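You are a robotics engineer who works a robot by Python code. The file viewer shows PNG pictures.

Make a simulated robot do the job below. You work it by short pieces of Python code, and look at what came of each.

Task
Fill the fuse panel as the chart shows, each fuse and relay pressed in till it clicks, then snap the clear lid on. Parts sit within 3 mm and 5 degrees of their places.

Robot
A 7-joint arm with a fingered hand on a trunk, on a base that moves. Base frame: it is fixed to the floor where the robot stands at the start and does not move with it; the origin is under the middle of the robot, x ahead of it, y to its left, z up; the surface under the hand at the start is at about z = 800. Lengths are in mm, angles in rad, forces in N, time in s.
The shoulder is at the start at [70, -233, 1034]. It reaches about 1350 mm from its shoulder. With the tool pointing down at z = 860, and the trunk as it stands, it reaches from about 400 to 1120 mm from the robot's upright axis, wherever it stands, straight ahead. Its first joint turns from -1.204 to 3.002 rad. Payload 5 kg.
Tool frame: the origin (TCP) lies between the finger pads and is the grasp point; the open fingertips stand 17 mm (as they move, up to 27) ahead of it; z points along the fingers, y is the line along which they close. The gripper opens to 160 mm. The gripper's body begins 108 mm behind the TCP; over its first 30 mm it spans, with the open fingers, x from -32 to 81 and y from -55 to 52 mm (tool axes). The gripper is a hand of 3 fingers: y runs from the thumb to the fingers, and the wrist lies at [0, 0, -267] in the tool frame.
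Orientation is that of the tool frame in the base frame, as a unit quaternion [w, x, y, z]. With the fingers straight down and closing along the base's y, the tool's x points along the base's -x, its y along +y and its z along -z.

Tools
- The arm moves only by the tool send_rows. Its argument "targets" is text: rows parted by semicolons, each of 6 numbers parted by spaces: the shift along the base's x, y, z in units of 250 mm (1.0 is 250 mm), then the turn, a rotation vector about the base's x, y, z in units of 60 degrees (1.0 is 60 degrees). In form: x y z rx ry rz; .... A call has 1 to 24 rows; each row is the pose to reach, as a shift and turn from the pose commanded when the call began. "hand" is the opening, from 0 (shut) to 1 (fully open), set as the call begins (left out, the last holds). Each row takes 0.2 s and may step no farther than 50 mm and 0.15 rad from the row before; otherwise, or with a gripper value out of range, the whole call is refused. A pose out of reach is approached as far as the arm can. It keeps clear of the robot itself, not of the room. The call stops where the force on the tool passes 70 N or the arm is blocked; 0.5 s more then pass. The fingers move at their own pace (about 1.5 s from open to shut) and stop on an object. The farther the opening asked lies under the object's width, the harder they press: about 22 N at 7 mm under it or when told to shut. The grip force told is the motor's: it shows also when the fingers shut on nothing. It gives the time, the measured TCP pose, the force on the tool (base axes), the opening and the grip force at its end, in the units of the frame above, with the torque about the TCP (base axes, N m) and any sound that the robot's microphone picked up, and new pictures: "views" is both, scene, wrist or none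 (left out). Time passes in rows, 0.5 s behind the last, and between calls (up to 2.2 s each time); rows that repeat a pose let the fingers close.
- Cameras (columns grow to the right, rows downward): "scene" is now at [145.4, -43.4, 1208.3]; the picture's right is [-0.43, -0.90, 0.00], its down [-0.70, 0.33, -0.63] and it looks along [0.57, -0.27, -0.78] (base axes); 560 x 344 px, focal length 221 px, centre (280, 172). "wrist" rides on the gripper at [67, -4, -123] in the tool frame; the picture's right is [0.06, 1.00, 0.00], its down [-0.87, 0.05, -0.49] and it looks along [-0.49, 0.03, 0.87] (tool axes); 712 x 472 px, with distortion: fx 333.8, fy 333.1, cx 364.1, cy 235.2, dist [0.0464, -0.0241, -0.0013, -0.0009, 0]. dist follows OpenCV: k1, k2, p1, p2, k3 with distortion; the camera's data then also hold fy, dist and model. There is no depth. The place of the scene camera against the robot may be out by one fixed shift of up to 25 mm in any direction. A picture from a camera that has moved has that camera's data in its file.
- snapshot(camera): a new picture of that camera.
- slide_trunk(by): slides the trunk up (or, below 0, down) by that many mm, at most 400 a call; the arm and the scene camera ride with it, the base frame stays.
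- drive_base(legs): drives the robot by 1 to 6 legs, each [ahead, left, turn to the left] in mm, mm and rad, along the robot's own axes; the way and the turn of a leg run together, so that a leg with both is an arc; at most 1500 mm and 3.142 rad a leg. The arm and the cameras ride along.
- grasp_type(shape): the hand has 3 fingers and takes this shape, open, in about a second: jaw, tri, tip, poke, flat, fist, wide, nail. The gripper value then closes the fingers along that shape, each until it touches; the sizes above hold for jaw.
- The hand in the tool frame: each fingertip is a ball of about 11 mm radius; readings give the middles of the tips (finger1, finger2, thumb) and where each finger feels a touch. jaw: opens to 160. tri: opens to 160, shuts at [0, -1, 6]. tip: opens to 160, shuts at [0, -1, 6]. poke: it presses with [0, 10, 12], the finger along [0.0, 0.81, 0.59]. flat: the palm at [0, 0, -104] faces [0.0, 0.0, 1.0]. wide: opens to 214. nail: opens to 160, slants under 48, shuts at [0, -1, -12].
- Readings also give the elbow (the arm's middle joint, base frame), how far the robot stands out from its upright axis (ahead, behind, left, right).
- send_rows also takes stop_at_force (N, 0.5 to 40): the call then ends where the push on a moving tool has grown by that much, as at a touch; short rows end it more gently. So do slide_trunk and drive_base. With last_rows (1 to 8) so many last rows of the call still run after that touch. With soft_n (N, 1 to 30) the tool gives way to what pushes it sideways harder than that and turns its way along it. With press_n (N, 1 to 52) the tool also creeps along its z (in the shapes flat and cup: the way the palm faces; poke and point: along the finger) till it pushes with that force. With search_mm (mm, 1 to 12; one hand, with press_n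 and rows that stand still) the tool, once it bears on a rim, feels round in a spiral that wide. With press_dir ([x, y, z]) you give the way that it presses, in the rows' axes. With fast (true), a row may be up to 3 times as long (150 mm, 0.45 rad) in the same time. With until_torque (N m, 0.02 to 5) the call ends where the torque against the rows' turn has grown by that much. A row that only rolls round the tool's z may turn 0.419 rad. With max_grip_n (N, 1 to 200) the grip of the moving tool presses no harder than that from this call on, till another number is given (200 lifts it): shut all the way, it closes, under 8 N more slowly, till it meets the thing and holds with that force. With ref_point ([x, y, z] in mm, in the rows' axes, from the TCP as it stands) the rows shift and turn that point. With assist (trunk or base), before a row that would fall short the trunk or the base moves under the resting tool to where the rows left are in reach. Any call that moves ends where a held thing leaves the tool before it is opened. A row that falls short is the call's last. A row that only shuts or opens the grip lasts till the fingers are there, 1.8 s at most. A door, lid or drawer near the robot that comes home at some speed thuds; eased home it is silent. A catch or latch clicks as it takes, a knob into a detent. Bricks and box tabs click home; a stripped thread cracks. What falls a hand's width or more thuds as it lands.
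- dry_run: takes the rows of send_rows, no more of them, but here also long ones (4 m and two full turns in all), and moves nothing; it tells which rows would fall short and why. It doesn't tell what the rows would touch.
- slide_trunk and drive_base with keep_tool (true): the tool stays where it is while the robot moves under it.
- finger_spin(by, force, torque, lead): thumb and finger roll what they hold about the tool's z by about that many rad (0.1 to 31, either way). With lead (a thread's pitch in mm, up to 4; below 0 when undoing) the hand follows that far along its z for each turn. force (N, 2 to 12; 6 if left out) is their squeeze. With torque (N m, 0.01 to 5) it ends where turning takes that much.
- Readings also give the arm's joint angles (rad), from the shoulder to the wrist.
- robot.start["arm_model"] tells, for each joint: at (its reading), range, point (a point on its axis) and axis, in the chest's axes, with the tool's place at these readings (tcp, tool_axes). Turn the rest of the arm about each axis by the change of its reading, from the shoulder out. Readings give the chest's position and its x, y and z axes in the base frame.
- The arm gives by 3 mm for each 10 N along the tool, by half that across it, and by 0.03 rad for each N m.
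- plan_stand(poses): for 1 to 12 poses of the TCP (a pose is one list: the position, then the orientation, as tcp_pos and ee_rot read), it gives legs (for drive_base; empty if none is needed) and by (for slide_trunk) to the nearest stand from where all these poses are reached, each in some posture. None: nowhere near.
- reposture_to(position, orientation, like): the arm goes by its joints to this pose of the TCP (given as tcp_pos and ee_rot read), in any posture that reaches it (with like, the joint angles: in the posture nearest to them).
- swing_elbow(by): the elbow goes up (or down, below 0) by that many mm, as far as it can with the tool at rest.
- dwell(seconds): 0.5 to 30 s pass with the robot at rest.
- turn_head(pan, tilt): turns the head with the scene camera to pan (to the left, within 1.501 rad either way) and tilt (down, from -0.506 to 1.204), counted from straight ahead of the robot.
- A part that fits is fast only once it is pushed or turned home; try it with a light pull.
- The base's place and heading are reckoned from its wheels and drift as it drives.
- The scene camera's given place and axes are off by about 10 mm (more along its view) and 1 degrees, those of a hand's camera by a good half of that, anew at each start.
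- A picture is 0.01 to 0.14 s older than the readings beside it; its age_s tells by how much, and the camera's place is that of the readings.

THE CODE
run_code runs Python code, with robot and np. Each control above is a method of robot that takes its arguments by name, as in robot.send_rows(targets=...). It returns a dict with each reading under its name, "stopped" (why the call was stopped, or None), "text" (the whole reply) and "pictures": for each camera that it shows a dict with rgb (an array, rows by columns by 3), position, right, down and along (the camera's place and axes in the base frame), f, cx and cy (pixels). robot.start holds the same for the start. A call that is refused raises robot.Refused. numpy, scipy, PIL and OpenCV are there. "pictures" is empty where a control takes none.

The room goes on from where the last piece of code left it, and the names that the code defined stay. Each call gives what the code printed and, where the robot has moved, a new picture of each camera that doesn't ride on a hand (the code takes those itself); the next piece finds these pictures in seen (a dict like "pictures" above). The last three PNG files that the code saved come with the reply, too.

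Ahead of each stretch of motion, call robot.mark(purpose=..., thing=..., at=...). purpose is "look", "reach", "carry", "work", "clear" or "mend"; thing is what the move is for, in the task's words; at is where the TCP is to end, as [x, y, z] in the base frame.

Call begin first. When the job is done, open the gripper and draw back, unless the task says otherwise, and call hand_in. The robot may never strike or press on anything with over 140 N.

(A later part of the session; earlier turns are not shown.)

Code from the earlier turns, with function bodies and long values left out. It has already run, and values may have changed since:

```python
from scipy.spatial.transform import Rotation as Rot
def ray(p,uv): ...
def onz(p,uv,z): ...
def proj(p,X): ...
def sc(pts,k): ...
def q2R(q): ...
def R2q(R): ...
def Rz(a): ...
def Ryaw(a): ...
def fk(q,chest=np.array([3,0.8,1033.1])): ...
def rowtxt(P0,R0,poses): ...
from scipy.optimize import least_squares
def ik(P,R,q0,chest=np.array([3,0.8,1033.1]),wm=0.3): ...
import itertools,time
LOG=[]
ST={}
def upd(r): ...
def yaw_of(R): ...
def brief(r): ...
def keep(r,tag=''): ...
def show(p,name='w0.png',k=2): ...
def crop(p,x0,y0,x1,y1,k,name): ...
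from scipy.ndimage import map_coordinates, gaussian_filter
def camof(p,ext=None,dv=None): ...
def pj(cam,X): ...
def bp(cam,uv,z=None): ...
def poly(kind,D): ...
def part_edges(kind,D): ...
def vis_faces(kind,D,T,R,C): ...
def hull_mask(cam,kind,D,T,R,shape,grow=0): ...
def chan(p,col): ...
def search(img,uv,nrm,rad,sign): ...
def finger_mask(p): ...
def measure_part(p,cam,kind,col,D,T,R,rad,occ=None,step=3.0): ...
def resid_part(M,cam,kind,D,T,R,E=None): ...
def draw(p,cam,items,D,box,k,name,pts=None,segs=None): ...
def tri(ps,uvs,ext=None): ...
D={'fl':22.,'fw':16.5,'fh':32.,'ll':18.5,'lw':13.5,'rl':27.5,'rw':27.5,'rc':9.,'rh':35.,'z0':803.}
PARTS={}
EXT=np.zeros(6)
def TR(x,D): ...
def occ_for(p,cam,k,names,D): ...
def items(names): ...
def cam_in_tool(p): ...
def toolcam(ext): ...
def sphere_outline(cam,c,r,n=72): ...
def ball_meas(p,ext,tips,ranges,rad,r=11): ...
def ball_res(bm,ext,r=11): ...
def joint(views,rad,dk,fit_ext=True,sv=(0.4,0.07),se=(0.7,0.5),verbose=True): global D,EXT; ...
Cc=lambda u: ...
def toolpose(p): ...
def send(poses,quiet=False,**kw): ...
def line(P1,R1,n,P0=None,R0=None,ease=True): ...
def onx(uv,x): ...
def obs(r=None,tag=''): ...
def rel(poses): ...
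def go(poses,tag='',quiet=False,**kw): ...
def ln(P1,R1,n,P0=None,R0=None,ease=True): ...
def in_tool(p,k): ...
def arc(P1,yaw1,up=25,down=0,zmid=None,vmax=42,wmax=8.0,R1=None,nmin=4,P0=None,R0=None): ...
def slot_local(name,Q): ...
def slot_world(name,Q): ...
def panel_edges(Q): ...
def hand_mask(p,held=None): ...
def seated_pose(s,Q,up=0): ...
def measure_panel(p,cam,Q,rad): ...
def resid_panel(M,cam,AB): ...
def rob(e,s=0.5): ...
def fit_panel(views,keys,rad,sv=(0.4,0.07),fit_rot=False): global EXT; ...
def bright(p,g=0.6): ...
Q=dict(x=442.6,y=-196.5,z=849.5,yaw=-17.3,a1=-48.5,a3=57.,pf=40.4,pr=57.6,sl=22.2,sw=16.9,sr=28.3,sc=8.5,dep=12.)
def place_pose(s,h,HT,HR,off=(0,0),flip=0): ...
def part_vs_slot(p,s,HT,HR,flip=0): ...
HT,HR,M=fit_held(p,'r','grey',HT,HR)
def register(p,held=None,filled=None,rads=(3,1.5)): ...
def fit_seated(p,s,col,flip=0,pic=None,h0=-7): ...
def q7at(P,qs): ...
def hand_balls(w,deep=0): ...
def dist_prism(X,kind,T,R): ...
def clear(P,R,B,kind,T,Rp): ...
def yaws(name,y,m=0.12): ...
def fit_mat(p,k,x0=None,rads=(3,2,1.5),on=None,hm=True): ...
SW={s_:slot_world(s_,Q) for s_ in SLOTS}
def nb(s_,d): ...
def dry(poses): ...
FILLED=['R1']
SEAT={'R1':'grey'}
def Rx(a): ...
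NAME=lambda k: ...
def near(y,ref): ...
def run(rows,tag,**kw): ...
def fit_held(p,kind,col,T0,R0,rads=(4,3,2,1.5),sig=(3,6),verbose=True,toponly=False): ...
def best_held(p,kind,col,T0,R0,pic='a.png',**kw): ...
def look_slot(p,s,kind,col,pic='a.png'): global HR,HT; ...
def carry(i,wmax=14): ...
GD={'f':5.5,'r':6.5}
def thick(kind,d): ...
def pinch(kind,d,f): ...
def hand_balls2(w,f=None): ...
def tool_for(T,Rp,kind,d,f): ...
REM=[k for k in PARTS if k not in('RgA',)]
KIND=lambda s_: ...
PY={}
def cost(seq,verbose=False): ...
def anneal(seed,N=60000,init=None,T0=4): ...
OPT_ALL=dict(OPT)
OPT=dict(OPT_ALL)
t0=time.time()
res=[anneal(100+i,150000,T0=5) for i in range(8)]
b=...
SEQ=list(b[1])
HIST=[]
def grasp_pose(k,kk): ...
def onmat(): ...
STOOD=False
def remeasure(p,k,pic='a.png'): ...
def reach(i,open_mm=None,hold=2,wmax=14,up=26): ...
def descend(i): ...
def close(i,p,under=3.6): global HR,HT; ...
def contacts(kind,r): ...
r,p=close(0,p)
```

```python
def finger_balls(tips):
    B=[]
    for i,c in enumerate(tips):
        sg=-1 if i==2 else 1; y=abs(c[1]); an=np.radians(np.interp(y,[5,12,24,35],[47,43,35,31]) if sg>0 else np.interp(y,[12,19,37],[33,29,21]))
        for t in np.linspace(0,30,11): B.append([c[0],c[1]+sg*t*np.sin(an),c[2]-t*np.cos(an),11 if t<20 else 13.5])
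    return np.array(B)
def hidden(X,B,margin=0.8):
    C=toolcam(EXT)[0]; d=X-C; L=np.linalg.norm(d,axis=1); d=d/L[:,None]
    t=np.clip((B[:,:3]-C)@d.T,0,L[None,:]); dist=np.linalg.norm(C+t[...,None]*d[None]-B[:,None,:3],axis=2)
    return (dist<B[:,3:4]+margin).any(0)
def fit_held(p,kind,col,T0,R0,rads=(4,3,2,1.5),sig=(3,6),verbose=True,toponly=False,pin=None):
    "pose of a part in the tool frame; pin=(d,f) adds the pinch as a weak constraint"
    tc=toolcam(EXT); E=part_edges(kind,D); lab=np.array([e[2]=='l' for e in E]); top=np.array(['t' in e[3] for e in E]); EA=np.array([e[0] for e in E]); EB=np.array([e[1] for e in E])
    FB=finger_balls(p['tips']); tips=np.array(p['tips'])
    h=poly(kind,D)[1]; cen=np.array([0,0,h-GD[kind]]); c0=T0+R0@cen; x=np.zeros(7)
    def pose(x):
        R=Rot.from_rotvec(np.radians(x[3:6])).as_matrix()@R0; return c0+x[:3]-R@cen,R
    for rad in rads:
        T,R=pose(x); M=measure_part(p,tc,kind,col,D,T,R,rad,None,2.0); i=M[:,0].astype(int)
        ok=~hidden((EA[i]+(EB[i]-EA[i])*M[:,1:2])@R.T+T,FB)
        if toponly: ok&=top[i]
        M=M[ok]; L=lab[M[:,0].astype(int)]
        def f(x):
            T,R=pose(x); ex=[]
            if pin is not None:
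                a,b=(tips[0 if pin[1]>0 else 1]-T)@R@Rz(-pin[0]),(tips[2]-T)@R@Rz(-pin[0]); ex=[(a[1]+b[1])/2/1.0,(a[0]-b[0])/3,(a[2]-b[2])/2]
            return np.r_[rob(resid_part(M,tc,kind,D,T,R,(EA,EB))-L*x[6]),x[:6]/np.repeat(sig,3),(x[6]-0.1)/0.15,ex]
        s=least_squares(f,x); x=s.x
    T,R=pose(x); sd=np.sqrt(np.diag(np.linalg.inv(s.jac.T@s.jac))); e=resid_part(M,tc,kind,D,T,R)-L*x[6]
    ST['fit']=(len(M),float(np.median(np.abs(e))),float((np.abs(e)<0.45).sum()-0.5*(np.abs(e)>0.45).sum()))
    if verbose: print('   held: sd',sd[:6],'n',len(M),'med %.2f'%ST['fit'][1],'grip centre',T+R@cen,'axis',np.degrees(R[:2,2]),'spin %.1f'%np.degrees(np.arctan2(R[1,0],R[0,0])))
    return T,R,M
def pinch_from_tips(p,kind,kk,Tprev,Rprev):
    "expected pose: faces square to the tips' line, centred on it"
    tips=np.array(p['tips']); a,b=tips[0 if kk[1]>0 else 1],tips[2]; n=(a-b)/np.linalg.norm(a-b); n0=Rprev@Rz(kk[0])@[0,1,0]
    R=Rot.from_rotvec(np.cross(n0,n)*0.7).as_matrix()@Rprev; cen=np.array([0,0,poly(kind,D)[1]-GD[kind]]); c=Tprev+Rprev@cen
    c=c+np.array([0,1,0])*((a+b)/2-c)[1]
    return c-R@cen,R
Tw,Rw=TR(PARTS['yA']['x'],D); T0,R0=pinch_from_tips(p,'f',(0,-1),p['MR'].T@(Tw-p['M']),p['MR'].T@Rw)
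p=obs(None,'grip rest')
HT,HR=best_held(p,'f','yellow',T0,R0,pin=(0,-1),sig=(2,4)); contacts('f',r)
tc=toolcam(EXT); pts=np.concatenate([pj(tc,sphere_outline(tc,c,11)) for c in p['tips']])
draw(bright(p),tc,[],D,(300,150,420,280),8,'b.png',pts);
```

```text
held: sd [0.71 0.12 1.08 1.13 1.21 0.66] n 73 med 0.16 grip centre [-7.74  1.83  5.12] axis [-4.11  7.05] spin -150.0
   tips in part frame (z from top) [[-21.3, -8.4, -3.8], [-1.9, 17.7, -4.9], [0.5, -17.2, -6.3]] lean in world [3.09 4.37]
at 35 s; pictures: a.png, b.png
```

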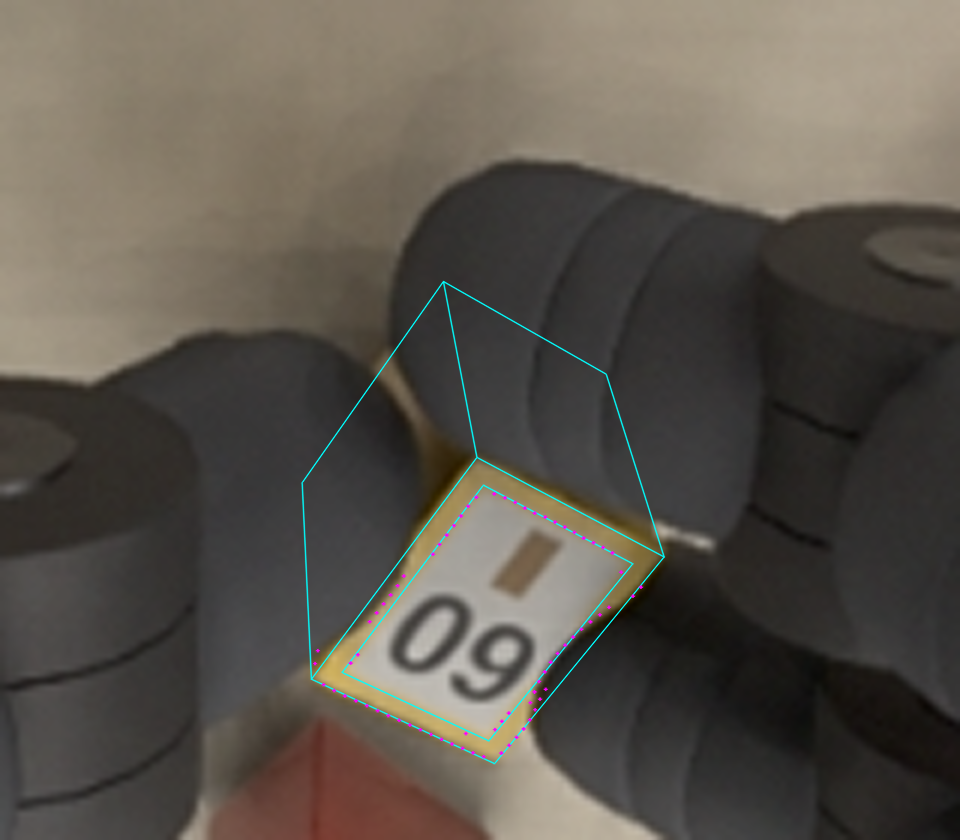

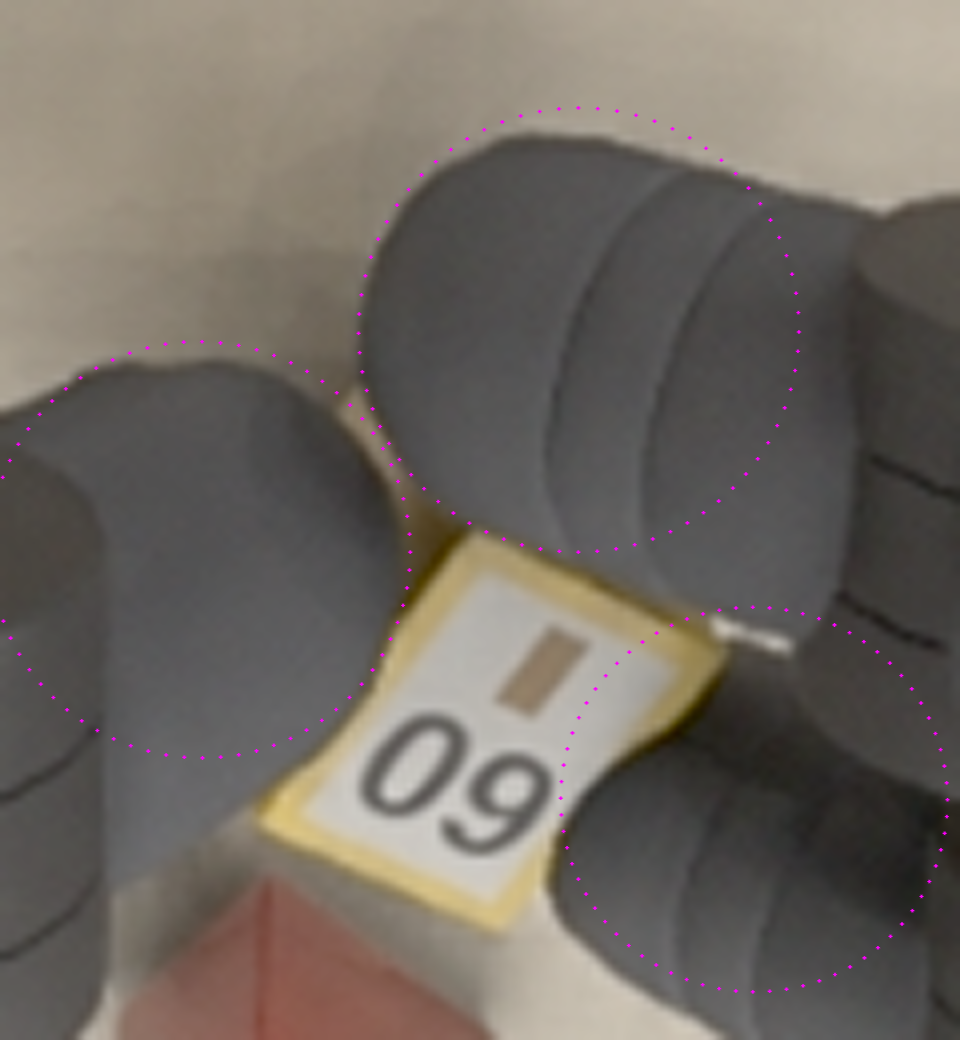

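```python
def lum(p):
    if 'L' not in p: p['L']=gaussian_filter(np.log(p['rgb'].astype(np.float32)@np.array([0.3,0.4,0.3],np.float32)+12),0.6)
    return p['L']
def make_tpl(p,kind,T,R):
    "top-face samples from a picture in which the part's pose (tool frame) is known"
    pl,h=poly(kind,D); a,b=np.abs(pl).max(0)-0.7
    g=np.stack(np.meshgrid(np.arange(-a,a,0.4),np.arange(-b,b,0.4)),-1).reshape(-1,2)
    if kind=='r': g=g[(g[:,0]+13.75)+(13.75-g[:,1])>D['rc']+1.2]
    X=np.c_[g,np.full(len(g),h)]; W=X@R.T+T; ok=~hidden(W,finger_balls(p['tips']),1.0); X=X[ok]; uv=pj(toolcam(EXT),W[ok])
    return X,map_coordinates(lum(p),[uv[:,1],uv[:,0]],order=3)
from scipy.ndimage import spline_filter
def tpl_res(p,tpl,T,R,ok):
    if 'Ls' not in p: p['Ls']=spline_filter(lum(p),3)
    X,v=tpl[0][ok],tpl[1][ok]; uv=pj(toolcam(EXT),X@R.T+T); c=map_coordinates(p['Ls'],[uv[:,1],uv[:,0]],order=3,prefilter=False)
    x,y=X[:,0]/10,X[:,1]/10; v=v-v.mean(); A=np.c_[v,v*x,v*y,np.ones(len(v)),x,y,x*x,y*y,x*y,x**3,y**3,x*x*y,x*y*y]
    return c-A@np.linalg.lstsq(A,c,rcond=None)[0]
def fit_tpl(p,kind,tpl,T0,R0,margin=2.2,col=None):
    h=poly(kind,D)[1]; cen=np.array([0,0,h]); c0=T0+R0@cen; FB=finger_balls(p['tips'])
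    def pose(x):
        R=Rot.from_rotvec(np.radians(x[3:6])).as_matrix()@R0; return c0+x[:3]-R@cen,R
    x=np.zeros(6)
    for it in range(3):
        T,R=pose(x); ok=~hidden(tpl[0]@R.T+T,FB,margin)
        s=least_squares(lambda x: np.r_[rob(tpl_res(p,tpl,*pose(x),ok),0.05)*0.6,x/[3,3,3,6,6,6]],x,diff_step=None,x_scale=[0.1,0.1,0.3,0.5,0.5,0.3]); x=s.x
    T,R=pose(x); e=tpl_res(p,tpl,T,R,ok); sd=np.sqrt(np.diag(np.linalg.inv(s.jac.T@s.jac)))
    print('   tpl: n',ok.sum(),'rms %.3f'%e.std(),'sd',sd,'grip centre',T+R@[0,0,h-GD[kind]],'axis',np.degrees(R[:2,2]),'spin %.1f'%np.degrees(np.arctan2(R[1,0],R[0,0])),'bottom',T)
    return T,R
print([q['tag'] for q in LOG[-5:]])
pre=[q for q in LOG if q['tag']=='at yA'][0]; Tp,Rp_,_=fit_held(pre,'f','yellow',*in_tool(pre,'yA'),sig=(0.6,0.4))
TPL=make_tpl(pre,'f',Tp,Rp_)
for q in LOG[-2:]:
    for m in (1.5,2.5): T,R=fit_tpl(q,'f',TPL,HT,HR,m)
HT,HR=T,R; contacts('f',r)
draw(bright(p),tc,[('f',HT,HR)],D,(300,150,420,280),8,'b.png');
```

```text
['after drop', 'reach yA', 'at yA', 'grip yA', 'grip rest']
   held: sd [0.22 0.05 0.38 0.27 0.27 0.3 ] n 128 med 0.10 grip centre [-7.26 -1.2   5.33] axis [-1.1   2.76] spin -155.7
   tpl: n 1675 rms 0.052 sd [0.29 0.02 0.49 0.49 0.51 0.23] grip centre [-7.84  1.71  5.31] axis [-3.84  8.3 ] spin -149.8 bottom [-6.37 -1.47 26.97]
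   tpl: n 1432 rms 0.021 sd [0.3  0.02 0.5  0.52 0.52 0.24] grip centre [-7.55  1.78  4.85] axis [-4.05  7.57] spin -150.1 bottom [-5.99 -1.12 26.54]
   tpl: n 1674 rms 0.052 sd [0.29 0.02 0.49 0.49 0.51 0.23] grip centre [-7.84  1.72  5.32] axis [-3.85  8.19] spin -149.9 bottom [-6.36 -1.41 26.98]
   tpl: n 1432 rms 0.021 sd [0.3  0.02 0.5  0.52 0.51 0.24] grip centre [-7.55  1.79  4.87] axis [-4.07  7.47] spin -150.2 bottom [-6.   -1.07 26.56]
   tips in part frame (z from top) [[-21.1, -8.2, -4.0], [-1.7, 17.8, -5.0], [0.6, -17.1, -6.7]] lean in world [3.06 4.79]
at 35 s; pictures: b.png
```

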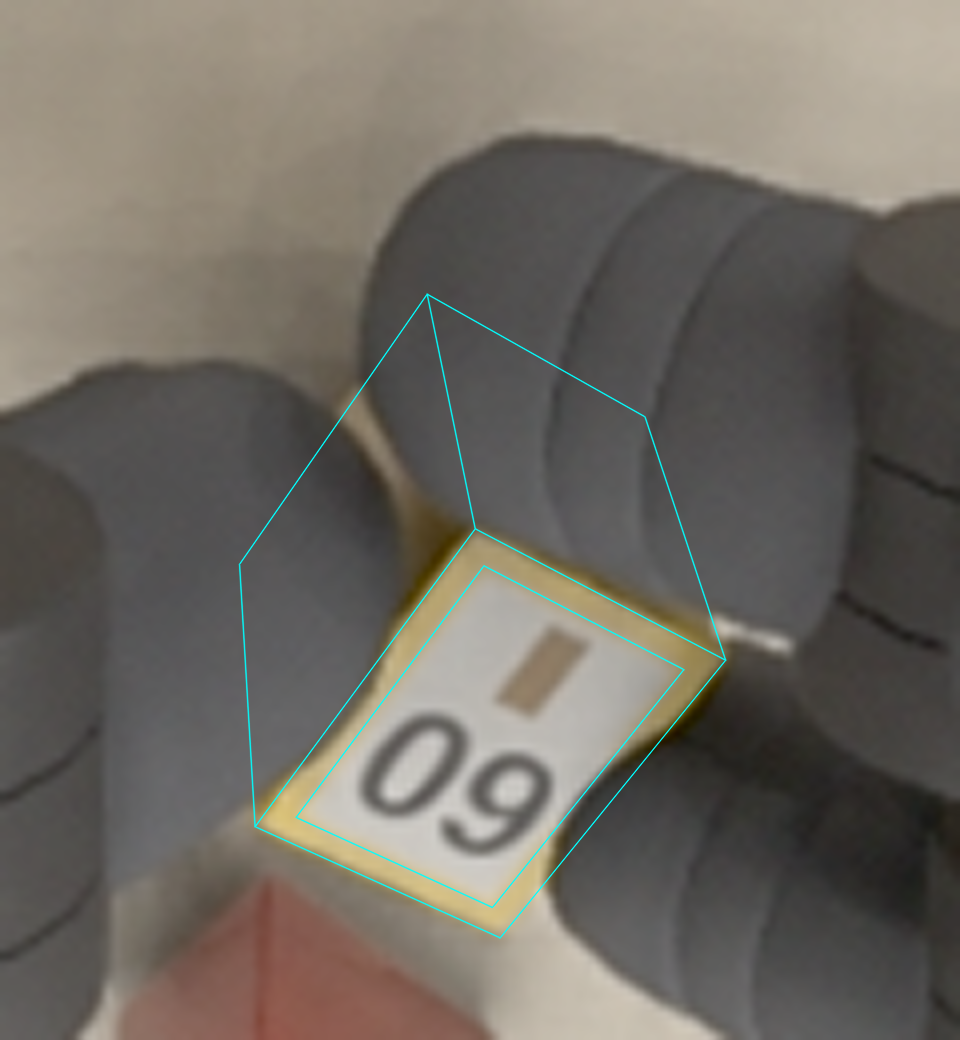

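```python
robot.mark(purpose='carry',thing='yellow 60 A fuse to F13',at=(SW['F13']+[0,0,20]).tolist())
P0=ST['M'].copy(); R0=ST['MR'].copy()
r,p=go([(P0+[0,0,h],R0) for h in (4,8)],'lift'); HT,HR=fit_tpl(p,'f',TPL,HT,HR,2.5); contacts('f',r)
r=upd(robot.dwell(seconds=2.0)); brief(r); p=obs(None,'dwell'); HT,HR=fit_tpl(p,'f',TPL,HT,HR,2.5); contacts('f',r)
draw(bright(p),tc,[('f',HT,HR)],D,(300,150,420,280),8,'b.png');
```

```text
t=36.2 tcp_pos=[551.0, 192.9, 845.9] force=[0.1, -0.8, -0.3] ft_torque=[0.02, -0.01, 0.03] gripper_width=9.7 finger_force=7.2 stopped=None yaw=-1.5 tilt= [1.18 2.62] q= [2.019, 0.051, -2.035, 1.745, -1.018, 0.342, 1.618] | touch: [-, [-11.4, 8.4, 5.8], [-5.3, -6.8, 6.0]] / joints allow a turn about the tool's z of: [1.396, -4.887]
   M [551.21 192.33 846.05] yaw -1.49 tilt [1.28 2.56] err [ 0.27 -0.15 -0.72] tips [[14.9, 10.5, 5.5], [-15.2, 16.6, 6.0], [0.2, -15.8, 4.3]]
   tpl: n 1359 rms 0.227 sd [0.58 0.03 0.97 0.86 0.91 0.39] grip centre [-8.44  1.82  6.58] axis [-6.05 10.58] spin -151.3 bottom [-6.13 -2.23 28.02]
   tips in part frame (z from top) [[-24.6, -3.7, -5.3], [-1.2, 15.7, -1.5], [0.9, -19.6, -7.4]] lean in world [5.07 7.91]
t=38.2 tcp_pos=[551.0, 192.5, 845.8] force=[-0.1, 0.2, -0.7] ft_torque=[-0.02, 0.0, -0.02] gripper_width=8.7 finger_force=4.9 stopped=None yaw=-1.5 tilt= [1.18 2.62] q= [2.019, 0.051, -2.037, 1.747, -1.018, 0.342, 1.618] | mean force: [0.08, 0.01, 0.04] / touch: [-, [-10.9, 7.9, 5.6], [-5.3, -6.7, 4.3]]
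   tpl: n 1360 rms 0.226 sd [0.56 0.03 0.95 0.92 1.03 0.4 ] grip centre [-9.2   2.32  7.68] axis [-2.73  7.35] spin -152.2 bottom [-8.16 -0.49 29.42]
   tips in part frame (z from top) [[-25.9, -2.6, -3.2], [-1.6, 15.0, -2.9], [1.4, -20.4, -5.2]] lean in world [1.66 4.74]
at 38 s; pictures: scene, b.png
```

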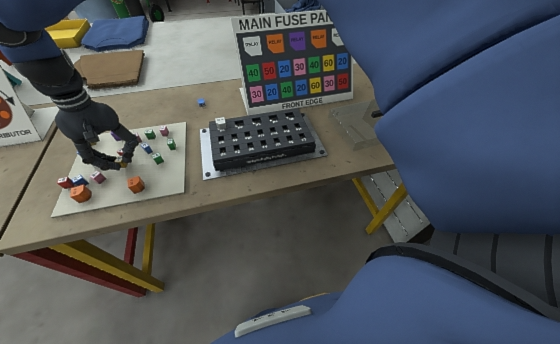

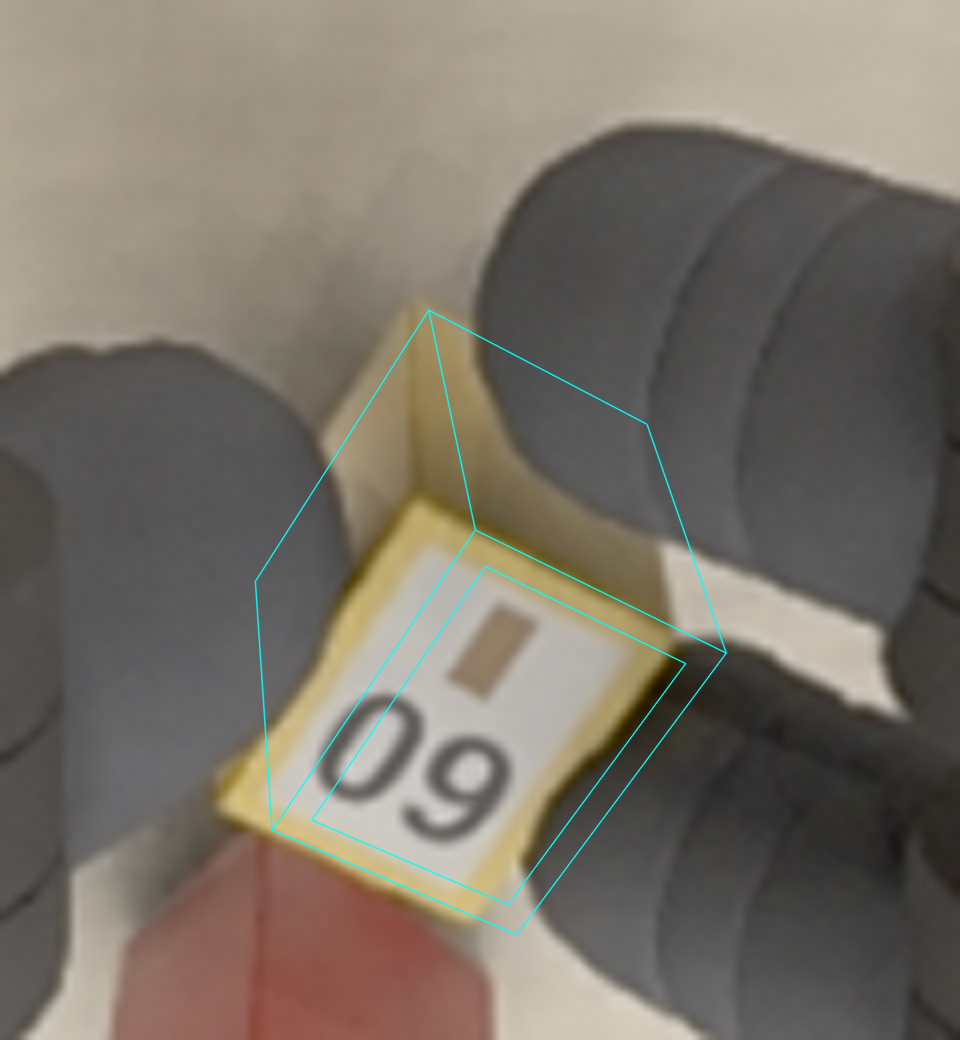

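```python
def track(p,kind,col,tpl,T0,R0,pic=None,edges=True):
    "coarse search, label match, then a joint fit with the visible edges"
    FB=finger_balls(p['tips']); tc=toolcam(EXT); best=[]; h=poly(kind,D)[1]; cen=np.array([0,0,h]); c0=T0+R0@cen
    sub=(tpl[0][::5],tpl[1][::5]); L=lum(p)
    for a in (-9,-4.5,0,4.5,9):
        R=Rz(a)@R0; base=(sub[0]-cen)@R.T+c0
        for dx in np.arange(-5,5.1,0.5):
            for dy in np.arange(-5,5.1,0.5):
                uv=pj(tc,base+[dx,dy,0]); c=map_coordinates(L,[uv[:,1],uv[:,0]],order=1); inn=(np.abs(sub[0][:,0])<8.5)&(np.abs(sub[0][:,1])<(5.5 if kind=='f' else 10))
                best.append((np.corrcoef(c[inn],sub[1][inn])[0,1],a,dx,dy))
    sc_,a,dx,dy=max(best); R1=Rz(a)@R0; c1=c0+[dx,dy,0]
    E=part_edges(kind,D); lab=np.array([e[2]=='l' for e in E]); EA=np.array([e[0] for e in E]); EB=np.array([e[1] for e in E])
    def pose(x):
        R=Rot.from_rotvec(np.radians(x[3:6])).as_matrix()@R1; return c1+x[:3]-R@cen,R
    x=np.zeros(6); M=np.zeros((0,6))
    for it,rad in enumerate((0,0,2.5,1.5)):
        T,R=pose(x); ok=~hidden(tpl[0]@R.T+T,FB,2.6)
        if rad and edges:
            M=measure_part(p,tc,kind,col,D,T,R,rad,None,2.0); i=M[:,0].astype(int)
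            M=M[~hidden((EA[i]+(EB[i]-EA[i])*M[:,1:2])@R.T+T,FB,1.8)&~lab[i]]
        def f(x):
            T,R=pose(x); return np.r_[rob(tpl_res(p,tpl,T,R,ok),0.05)*0.7,rob(resid_part(M,tc,kind,D,T,R,(EA,EB))) if len(M) else [],x/[3,3,3,6,6,6]]
        s=least_squares(f,x,x_scale=[0.1,0.1,0.3,0.5,0.5,0.3]); x=s.x
    T,R=pose(x); e=tpl_res(p,tpl,T,R,ok); sd=np.sqrt(np.diag(np.linalg.inv(s.jac.T@s.jac))); em=np.median(np.abs(resid_part(M,tc,kind,D,T,R))) if len(M) else 0
    ST['fit']=(sc_,float(e.std()),float(em))
    print('   track: ncc %.2f rms %.3f edges %d med %.2f'%(sc_,e.std(),len(M),em),'sd',sd[[2,3,4]],'grip centre',T+R@[0,0,h-GD[kind]],'axis',np.degrees(R[:2,2]),'spin %.1f'%np.degrees(np.arctan2(R[1,0],R[0,0])),'bottom',T)
    if pic: draw(bright(p,0.7),tc,[(kind,T,R)],D,(290,140,430,280),6,pic,M[:,4:6])
    return T,R
for q in LOG[-2:]: T,R=track(q,'f','yellow',TPL,Tp,Rp_,'a.png')
HT,HR=T,R; contacts('f',r); print(r['fingertips'])
```

```text
track: ncc 0.97 rms 0.019 edges 37 med 0.17 sd [0.34 0.34 0.4 ] grip centre [-7.39 -0.23  5.32] axis [-0.89  2.75] spin -152.4 bottom [-7.05 -1.28 27.23]
   track: ncc 0.98 rms 0.018 edges 43 med 0.15 sd [0.3  0.31 0.32] grip centre [-7.24 -0.23  5.48] axis [-1.07  2.66] spin -152.8 bottom [-6.83 -1.24 27.39]
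   tips in part frame (z from top) [[-25.4, 1.1, -5.3], [-0.8, 18.4, -6.3], [1.7, -17.0, -5.5]] lean in world [-0.12  0.08]
[[14.8, 12.4, 5.5], [-14.9, 16.5, 7.2], [-1.0, -16.1, 4.6]]
at 38 s; pictures: a.png
```

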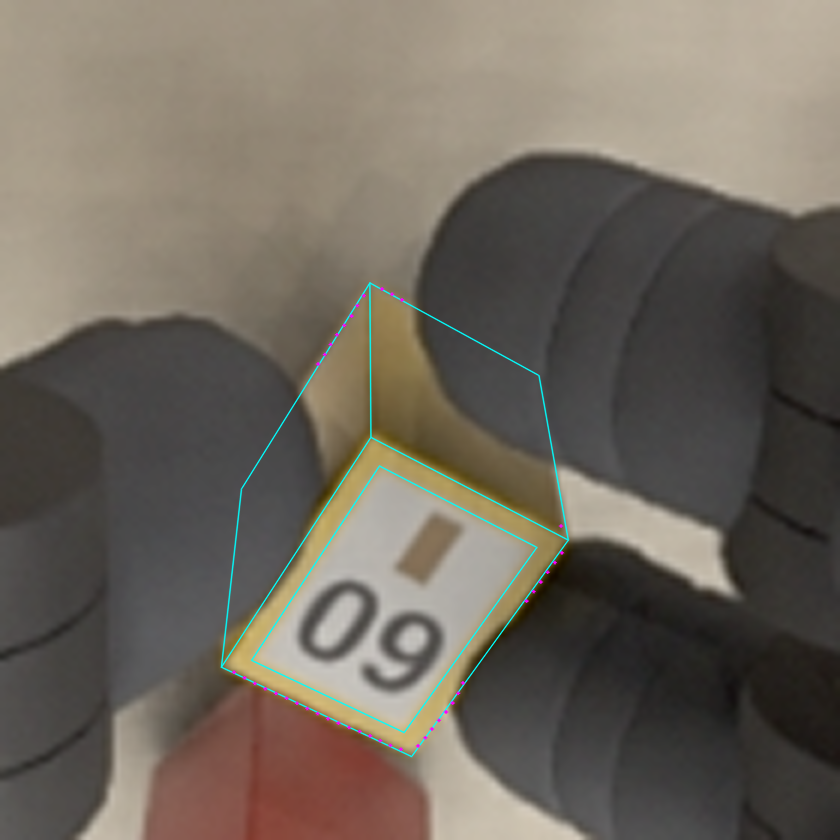

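```python
def look_slot(p,s,kind,col,pic='a.png'):
    global HT,HR
    HT,HR=track(p,kind,col,TPL,HT,HR); M=register(p,(kind,HT,HR)); d,a,Pt,Rt=part_vs_slot(p,s,HT,HR)
    print('   vs',s,'d',d,'ang',a,'n',len(M),'dv',p['dv'])
    if pic:
        A,B,nm=panel_edges(Q); draw(bright(p),camof(p,EXT,p['dv']),[(kind,Pt+Rt@HT,Rt@HR)],D,(200,40,520,300),4,pic,M[:,4:6],[(u,v) for u,v,n in zip(A,B,nm) if n==s]);
    return d,a
def carry(i,wmax=14,up=40):
    k,s_,kk=SEQ[i]; o=PARTS[k]; P,R=place_pose(s_,12,HT,HR)
    robot.mark(purpose='carry',thing='%s to %s'%(NAME(k),s_),at=(P-[0,0,22]).tolist())
    if k in REM: REM.remove(k)
    r,p=run(arc(P,PY[s_,kk][0],up=up,down=24,zmid=935,R1=R,wmax=wmax,vmax=46),'carry '+k)
    assert not r['stopped']
    d,a=look_slot(p,s_,o['kind'],o['col']); return r,p
r,p=carry(0,up=32)
```

```text
carry yA 15 rows, step 43 mm 0.02 rad
t=42.3 tcp_pos=[414.1, -272.5, 889.5] force=[0.0, -0.1, 0.3] ft_torque=[0.0, 0.04, 0.01] gripper_width=7.7 finger_force=3.5 stopped=None yaw=10.2 tilt= [0.46 2.57] q= [2.264, 0.908, -2.253, 2.22, -1.199, 0.267, 0.935] | touch: [-, [-11.1, 7.7, 5.7], [-5.3, -7.4, 5.4]] / joints allow a turn about the tool's z of: [2.094, -3.84]
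   M [ 411.34 -272.72  889.59] yaw 10.31 tilt [0.58 2.53] err [-1.11 -0.21 -1.78] tips [[14.8, 12.4, 5.5], [-14.9, 16.5, 7.2], [-1.0, -16.1, 4.6]]
   track: ncc 0.95 rms 0.019 edges 37 med 0.15 sd [0.4  0.41 0.45] grip centre [-7.48 -0.43  5.57] axis [-0.63  2.46] spin -152.8 bottom [-7.24 -1.38 27.48]
   vs F13 d [0.43 0.16 9.9 ] ang [ 0.16 -0.45  0.23] n 277 dv [ 0.05  0.67  0.79 -0.09  0.01  0.01]
at 42 s; pictures: scene, a.png
```

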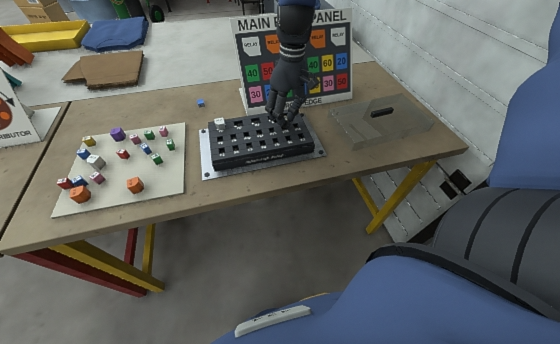

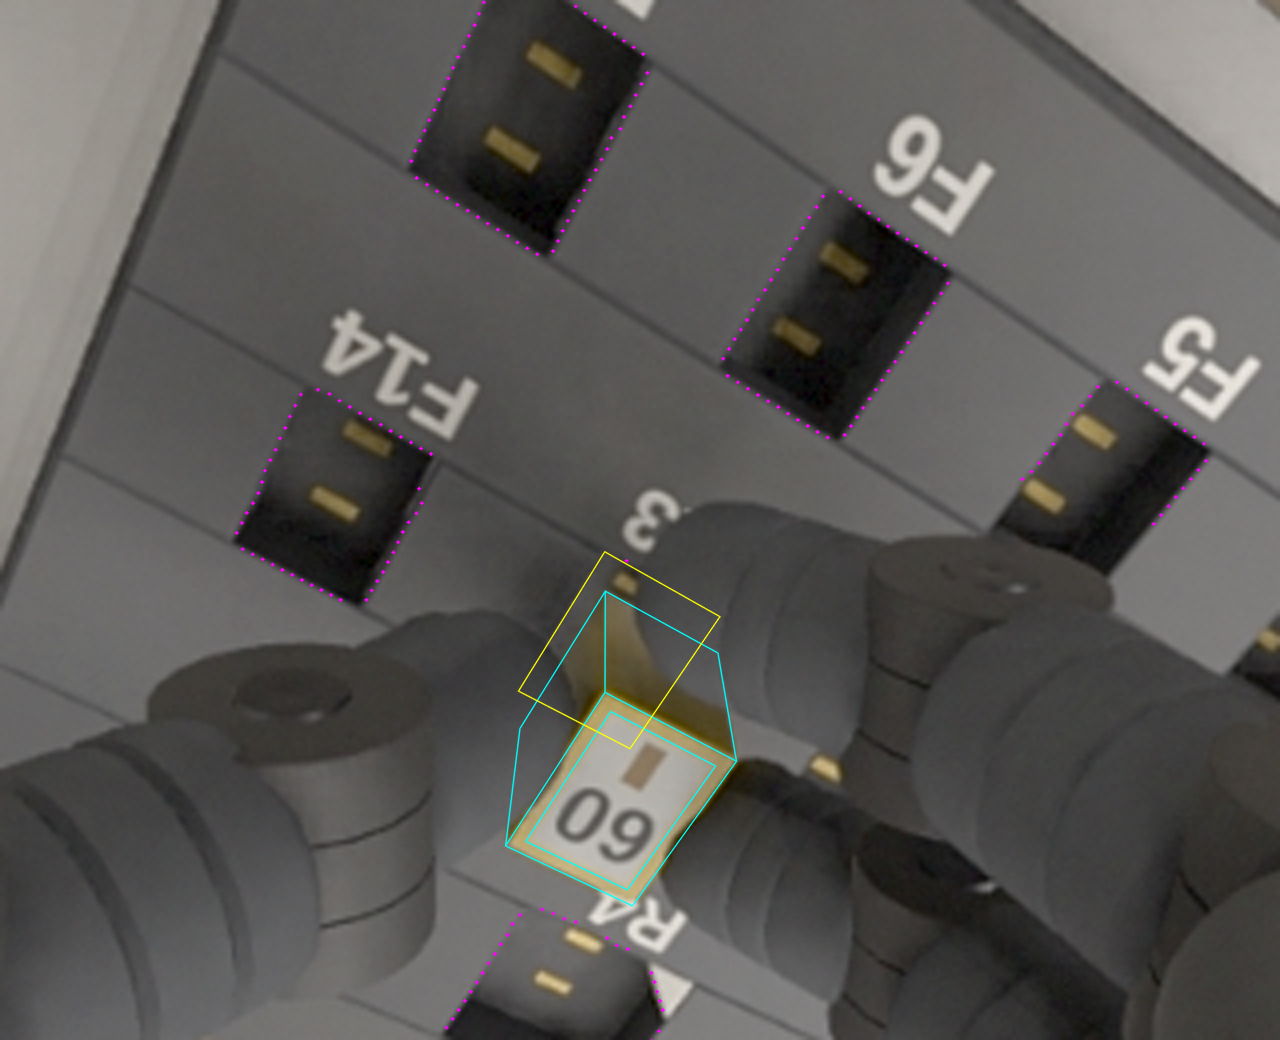

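```python
def insert(i,F=2.5,hand=None):
    k,s_,kk=SEQ[i]; o=PARTS[k]; P,R=place_pose(s_,0,HT,HR); h0=ST['M'][2]-P[2]
    robot.mark(purpose='work',thing='%s into %s'%(NAME(k),s_),at=(P-[0,0,10]).tolist())
    rows=[(P+[0,0,h],R) for h in np.linspace(h0,-6.5,5)[1:]]
    kw={} if hand is None else {'hand':hand}
    r,p=go(rows,'in '+s_,stop_at_force=F,**kw); d,a=look_slot2(p,s_,o['kind'],o['col']); return r,p,d,a
def look_slot2(p,s,kind,col,pic='a.png'):
    global HT,HR
    HT,HR=track(p,kind,col,TPL,HT,HR,edges=False); M=register(p,(kind,HT,HR)); d,a,Pt,Rt=part_vs_slot(p,s,HT,HR)
    print('   vs',s,'d',d,'ang',a,'n',len(M),'dv',p['dv'])
    if pic:
        A,B,nm=panel_edges(Q); draw(bright(p),camof(p,EXT,p['dv']),[(kind,Pt+Rt@HT,Rt@HR)],D,(260,110,460,290),4,pic,None,[(u,v) for u,v,n in zip(A,B,nm) if n==s]);
    return d,a
r,p,d,a=insert(0)
```

```text
t=43.9 tcp_pos=[413.0, -272.7, 877.0] force=[0.7, -0.7, 1.2] ft_torque=[0.0, -0.04, -0.02] gripper_width=6.8 finger_force=5.5 stopped=stopped in row 4: the force on the tool changed by as much as was asked; the commanded pose now lies on the row's line, as far along as the tool got yaw=10.2 tilt= [0.09 2.88] q= [2.241, 0.909, -2.253, 2.215, -1.192, 0.255, 0.932] | touch: [-, [-10.8, 7.6, 6.8], [-4.9, -6.6, 5.9]] / joints allow a turn about the tool's z of: [2.094, -3.84] / stopped in row 4: the force on the tool changed by as much as was asked; the commanded pose now lies on the row's line, as far along as the tool got
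   M [ 413.38 -273.9   877.44] yaw 10.18 tilt [0.17 2.88] err [ 1.18 -1.57  4.42] tips [[15.2, 10.7, 5.0], [-14.9, 16.5, 7.2], [0.6, -15.1, 4.6]]
   track: ncc 0.99 rms 0.019 edges 0 med 0.00 sd [0.42 0.48 0.48] grip centre [-7.65 -0.16  5.85] axis [-1.03  3.83] spin -152.8 bottom [-7.25 -1.63 27.74]
   vs F13 d [ 0.31  0.06 -2.5 ] ang [-1.   -0.12  0.19] n 272 dv [ 1.4  -0.57 -0.06 -0.01  0.12 -0.06]
at 44 s; pictures: scene, a.png
```

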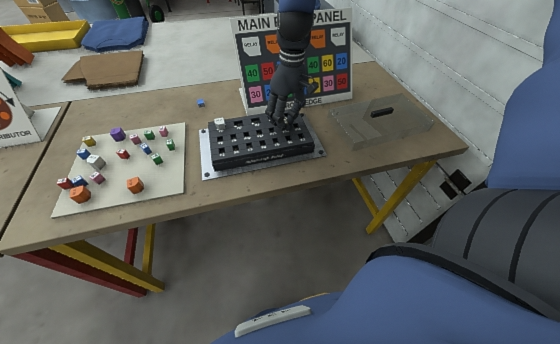

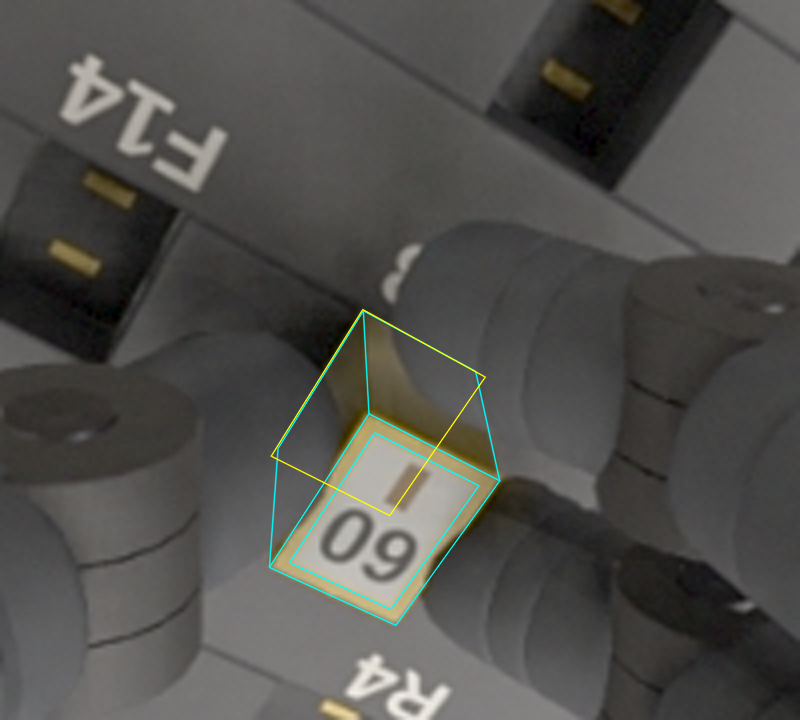

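```python
def press(i,d,grip=14,F=22,extra=6.0):
    k,s_,kk=SEQ[i]; o=PARTS[k]; P0=ST['M'].copy(); R0=ST['MR'].copy(); tot=d[2]+10+extra
    rows=[(P0,R0)]*2+[(P0-[0,0,h],R0) for h in np.linspace(0,tot,5)[1:]]
    r,p=go(rows,'press '+s_,hand=0.0,max_grip_n=grip,stop_at_force=F); d,a=look_slot2(p,s_,o['kind'],o['col']); contacts(o['kind'],r)
    return r,p,d,a
r,p,d,a=press(0,d)
```

```text
t=45.6 tcp_pos=[414.2, -272.8, 868.8] force=[-1.0, -4.0, 12.0] ft_torque=[-0.07, -0.02, 0.03] gripper_width=6.8 finger_force=13.8 stopped=None yaw=10.2 tilt= [0.21 2.78] q= [2.225, 0.911, -2.255, 2.21, -1.185, 0.239, 0.927] | touch: [[5.8, 0.0, 2.4], [-12.1, 8.9, 6.0], [-1.7, -7.1, 8.0]] / joints allow a turn about the tool's z of: [2.094, -3.84]
   M [ 414.19 -273.7   869.77] yaw 10.35 tilt [0.29 2.84] err [ 1.71 -1.33  5.99] tips [[14.9, 3.7, 2.6], [-14.9, 16.5, 7.2], [0.5, -12.9, 3.6]]
   track: ncc 0.97 rms 0.022 edges 0 med 0.00 sd [0.45 0.47 0.47] grip centre [-7.43  1.25  3.96] axis [-3.72  4.36] spin -152.5 bottom [-6.01 -0.42 25.79]
   vs F13 d [-0.17 -0.14 -8.64] ang [-2.75  1.87  0.03] n 298 dv [ 0.56 -0.97  0.21 -0.01  0.02  0.05]
   tips in part frame (z from top) [[-21.0, -8.2, -5.4], [-0.3, 17.2, -7.1], [-0.5, -16.2, -6.7]] lean in world [2.59 2.08]
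at 46 s; pictures: scene, a.png
```

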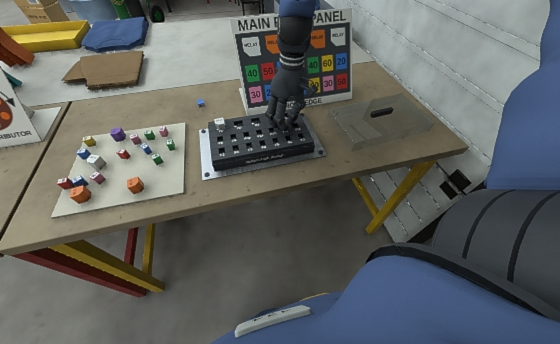

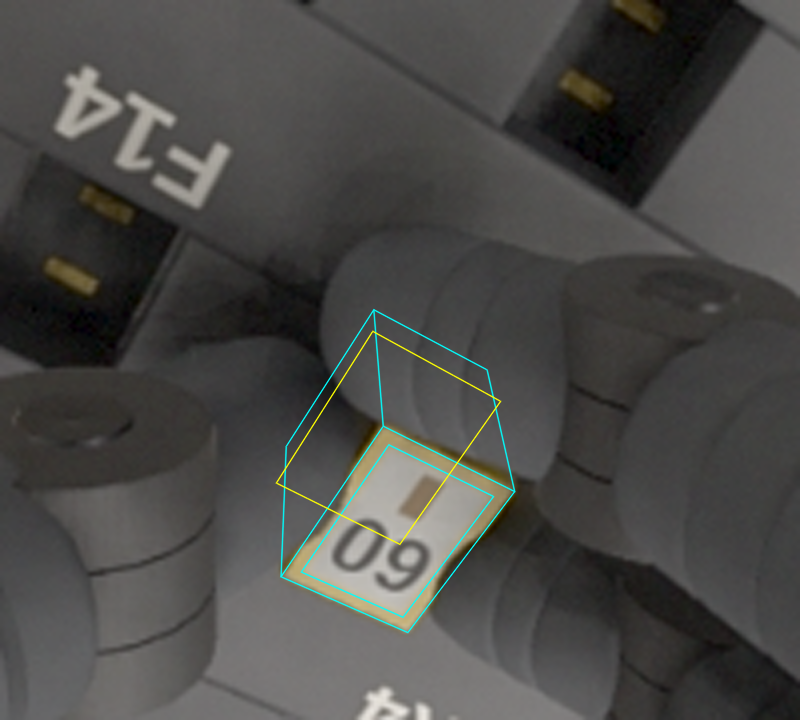

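```python
P0=ST['M'].copy(); R0=ST['MR'].copy()
r,p=go([(P0+[0,-0.8,-h],R0) for h in (2,4)],'press more'); d,a=look_slot2(p,'F13','f','yellow'); contacts('f',r)
```

```text
t=46.5 tcp_pos=[413.8, -273.0, 868.7] force=[0.6, -3.0, 19.4] ft_torque=[-0.13, -0.02, 0.06] gripper_width=7.2 finger_force=13.8 stopped=None yaw=10.1 tilt= [0.33 2.79] q= [2.224, 0.911, -2.255, 2.21, -1.187, 0.236, 0.925] | touch: [[5.6, 1.5, 2.8], [-10.6, 10.9, 7.7], [0.7, -9.4, 10.6]] / joints allow a turn about the tool's z of: [2.094, -3.84] / heard: snap
   M [ 414.1  -273.49  867.94] yaw 10.26 tilt [0.47 2.76] err [0.75 0.56 2.8 ] tips [[14.9, 3.7, 2.6], [-14.7, 17.2, 7.1], [-0.3, -12.6, 2.7]]
   track: ncc 0.94 rms 0.021 edges 0 med 0.00 sd [0.44 0.49 0.46] grip centre [-7.61  1.93  3.75] axis [-3.31  4.61] spin -152.4 bottom [-6.34  0.17 25.58]
   vs F13 d [ 0.16 -0.02 -9.13] ang [-2.86  1.18 -0.1 ] n 300 dv [-0.19 -0.4  -0.77  0.01  0.03 -0.06]
   tips in part frame (z from top) [[-20.8, -8.9, -5.5], [-0.7, 17.1, -7.2], [0.2, -16.3, -6.0]] lean in world [1.97 2.38]
at 46 s; pictures: scene, a.png
```

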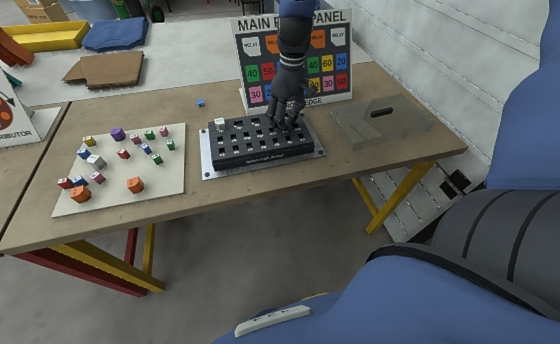

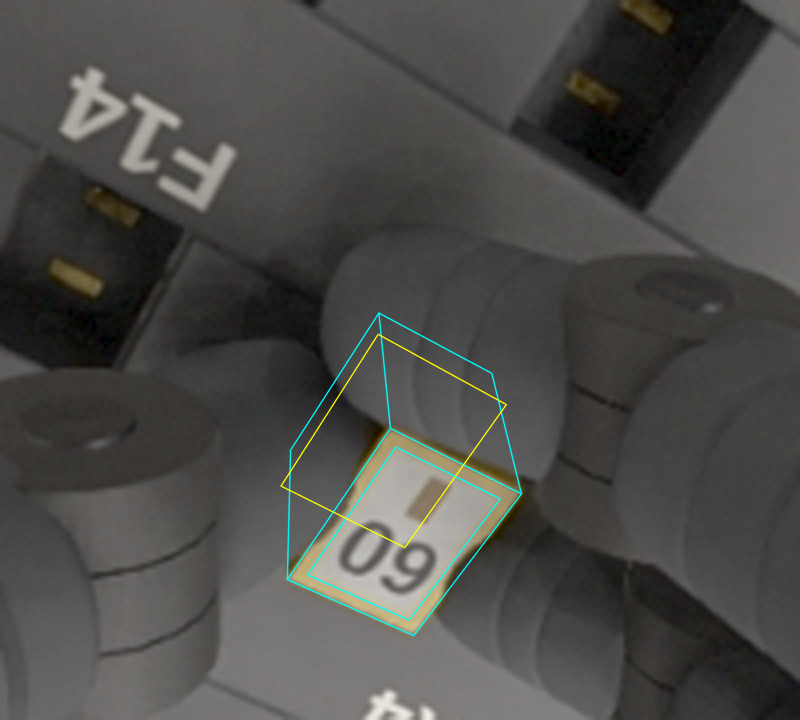

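```python
def pull(i,Fz):
    k,s_,kk=SEQ[i]; o=PARTS[k]; P0=ST['M'].copy(); R0=ST['MR'].copy(); h=Fz*0.43+3.2
    robot.mark(purpose='work',thing='%s in %s (light pull)'%(NAME(k),s_),at=(P0+[0,0,2]).tolist())
    r,p=go([(P0+[0,0,h*f],R0) for f in (0.6,1)],'pull '+s_); d,a=look_slot2(p,s_,o['kind'],o['col'],None)
    return r,p,d,a
r,p,d,a=pull(0,19.4)
```

```text
t=47.1 tcp_pos=[414.0, -273.1, 869.1] force=[0.7, 0.0, -5.9] ft_torque=[0.04, 0.0, 0.02] gripper_width=6.3 finger_force=14.0 stopped=None yaw=10.3 tilt= [0.08 2.88] q= [2.227, 0.915, -2.25, 2.213, -1.194, 0.244, 0.927] | touch: [[6.3, 0.6, 3.3], [-11.9, 10.0, 6.2], [-4.8, -4.3, 5.2]] / joints allow a turn about the tool's z of: [2.094, -3.84]
   M [ 413.45 -274.2   870.48] yaw 10.35 tilt [0.03 2.84] err [ 0.04 -0.41 -9.45] tips [[15.3, 4.1, 2.9], [-14.7, 17.2, 7.1], [-0.2, -12.6, 4.4]]
   track: ncc 0.97 rms 0.021 edges 0 med 0.00 sd [0.45 0.54 0.5 ] grip centre [-7.54  1.96  5.14] axis [-2.5   4.86] spin -152.5 bottom [-6.58  0.1  26.98]
   vs F13 d [-0.11 -0.22 -8.62] ang [-2.7   0.75 -0.01] n 290 dv [ 0.27 -0.56 -0.06 -0.06  0.01  0.04]
at 47 s; pictures: scene
```

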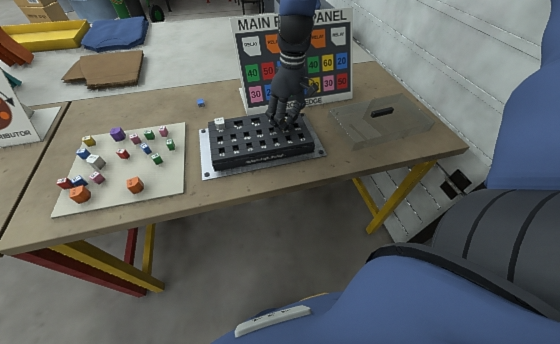

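```python
FILLED.append('F13'); SEAT['F13']='yellow'; GD['f']=4.2
def close(i,p,under=3.6):
    global HT,HR,TPL
    k,s_,kk=SEQ[i]; o=PARTS[k]; kind=o['kind']; t,Rn,w=pinch(kind,*kk)
    Tp,Rp,_=fit_held(p,kind,o['col'],*in_tool(p,k),sig=(0.8,0.4),rads=(2.5,1.5)); TPL=make_tpl(p,kind,Tp,Rp)
    g=np.array([0,0,poly(kind,D)[1]-GD[kind]]); e=(Tp+Rp@g)-(t+Rn@g); sp=np.degrees(Rot.from_matrix(Rp@Rn.T).as_rotvec()); print('   part off by',e,'turned',sp)
    M0,R0=ST['M'].copy(),ST['MR'].copy()
    if abs(e[0])<1.5 and abs(e[1])<1.3 and -1.0<e[2]<0.7 and abs(sp[2])<4: rows=[(M0,R0)]; e=e*0; dR=np.eye(3)
    else:
        dR=Rz(sp[2]) if abs(sp[2])>2 else np.eye(3); rows=[(M0+R0@e,R0@dR)]*3
    r,p=go(rows,'grip '+k,hand=(w-under)/160,max_grip_n=8)
    HT,HR=track(p,kind,o['col'],TPL,dR.T@(Tp-e),dR.T@Rp,'a.png'); contacts(kind,r)
    return r,p
r,p=reach(1)
r,p,e=descend(1)
r,p=close(1,p)
```

```text
reach gA 14 rows, step 43 mm 0.06 rad
t=52.0 tcp_pos=[534.0, 102.0, 874.5] force=[0.1, -0.4, -0.2] ft_torque=[-0.01, -0.03, -0.03] gripper_width=27.2 finger_force=0.1 stopped=None yaw=-15.8 tilt= [-0.64  2.06] q= [2.021, 0.222, -1.983, 1.854, -1.121, 0.347, 1.791] | joints allow a turn about the tool's z of: [1.222, -5.061]
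   M [532.65 101.52 874.36] yaw -15.79 tilt [-0.63  2.09] err [-0.25 -0.13  0.66] tips [[14.5, 23.9, 5.7], [-15.0, 25.2, 6.0], [0.4, -26.7, 5.3]]
   part gA was [525.46 103.25 -84.71] now [524.76 103.11 -83.71] n 116 med 0.21
t=53.3 tcp_pos=[530.5, 103.1, 841.9] force=[0.7, 0.5, 1.4] ft_torque=[0.02, 0.05, 0.01] gripper_width=27.2 finger_force=0.0 stopped=None yaw=-14.8 tilt= [-0.05  2.32] q= [1.979, 0.222, -1.997, 1.866, -1.101, 0.284, 1.782] | joints allow a turn about the tool's z of: [1.222, -4.887]
   M [531.11 101.04 842.92] yaw -14.73 tilt [0.12 2.29] err [-1.11 -0.6   3.52] tips [[14.5, 23.9, 5.7], [-15.0, 25.2, 6.0], [0.4, -26.7, 5.3]]
   part gA was [524.76 103.11 -83.71] now [526.65 102.45 -83.71] n 142 med 0.10
   off in tool axes [ 2.95 -0.61 -2.2 ] yaw -0.1
   held: sd [0.24 0.05 0.48 0.3  0.36 0.29] n 142 med 0.07 grip centre [ 4.69 -0.09  8.1 ] axis [0.52 2.44] spin -111.0
   part off by [-2.81  0.61  2.  ] turned [ 0.15  0.35 -0.1 ]
t=54.5 tcp_pos=[534.4, 103.6, 839.0] force=[-0.4, 0.3, 2.2] ft_torque=[0.03, 0.02, 0.02] gripper_width=14.7 finger_force=8.0 stopped=None yaw=-14.8 tilt= [-0.05  2.32] q= [1.979, 0.218, -2.005, 1.859, -1.093, 0.288, 1.777] | mean force: [-0.49, 0.06, 1.04] / touch: [[12.0, 12.7, 6.5], -, [4.1, -7.9, 5.2]] / joints allow a turn about the tool's z of: [1.222, -4.887]
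   M [535.08 101.93 840.11] yaw -14.80 tilt [0.11 2.28] err [ 1.09  0.94 -0.81] tips [[14.8, 19.5, 5.4], [-15.5, 12.9, 4.7], [0.1, -17.3, 4.2]]
   track: ncc 0.92 rms 0.028 edges 30 med 0.08 sd [0.5  0.47 0.56] grip centre [7.58 0.98 5.45] axis [0.77 3.74] spin -114.9 bottom [ 7.27 -0.54 28.63]
   tips in part frame (z from top) [[-19.8, 1.2, -2.8], [-1.1, 25.9, -3.0], [19.8, -0.9, -4.3]] lean in world [0.1  1.54]
at 55 s; pictures: scene, a.png
```

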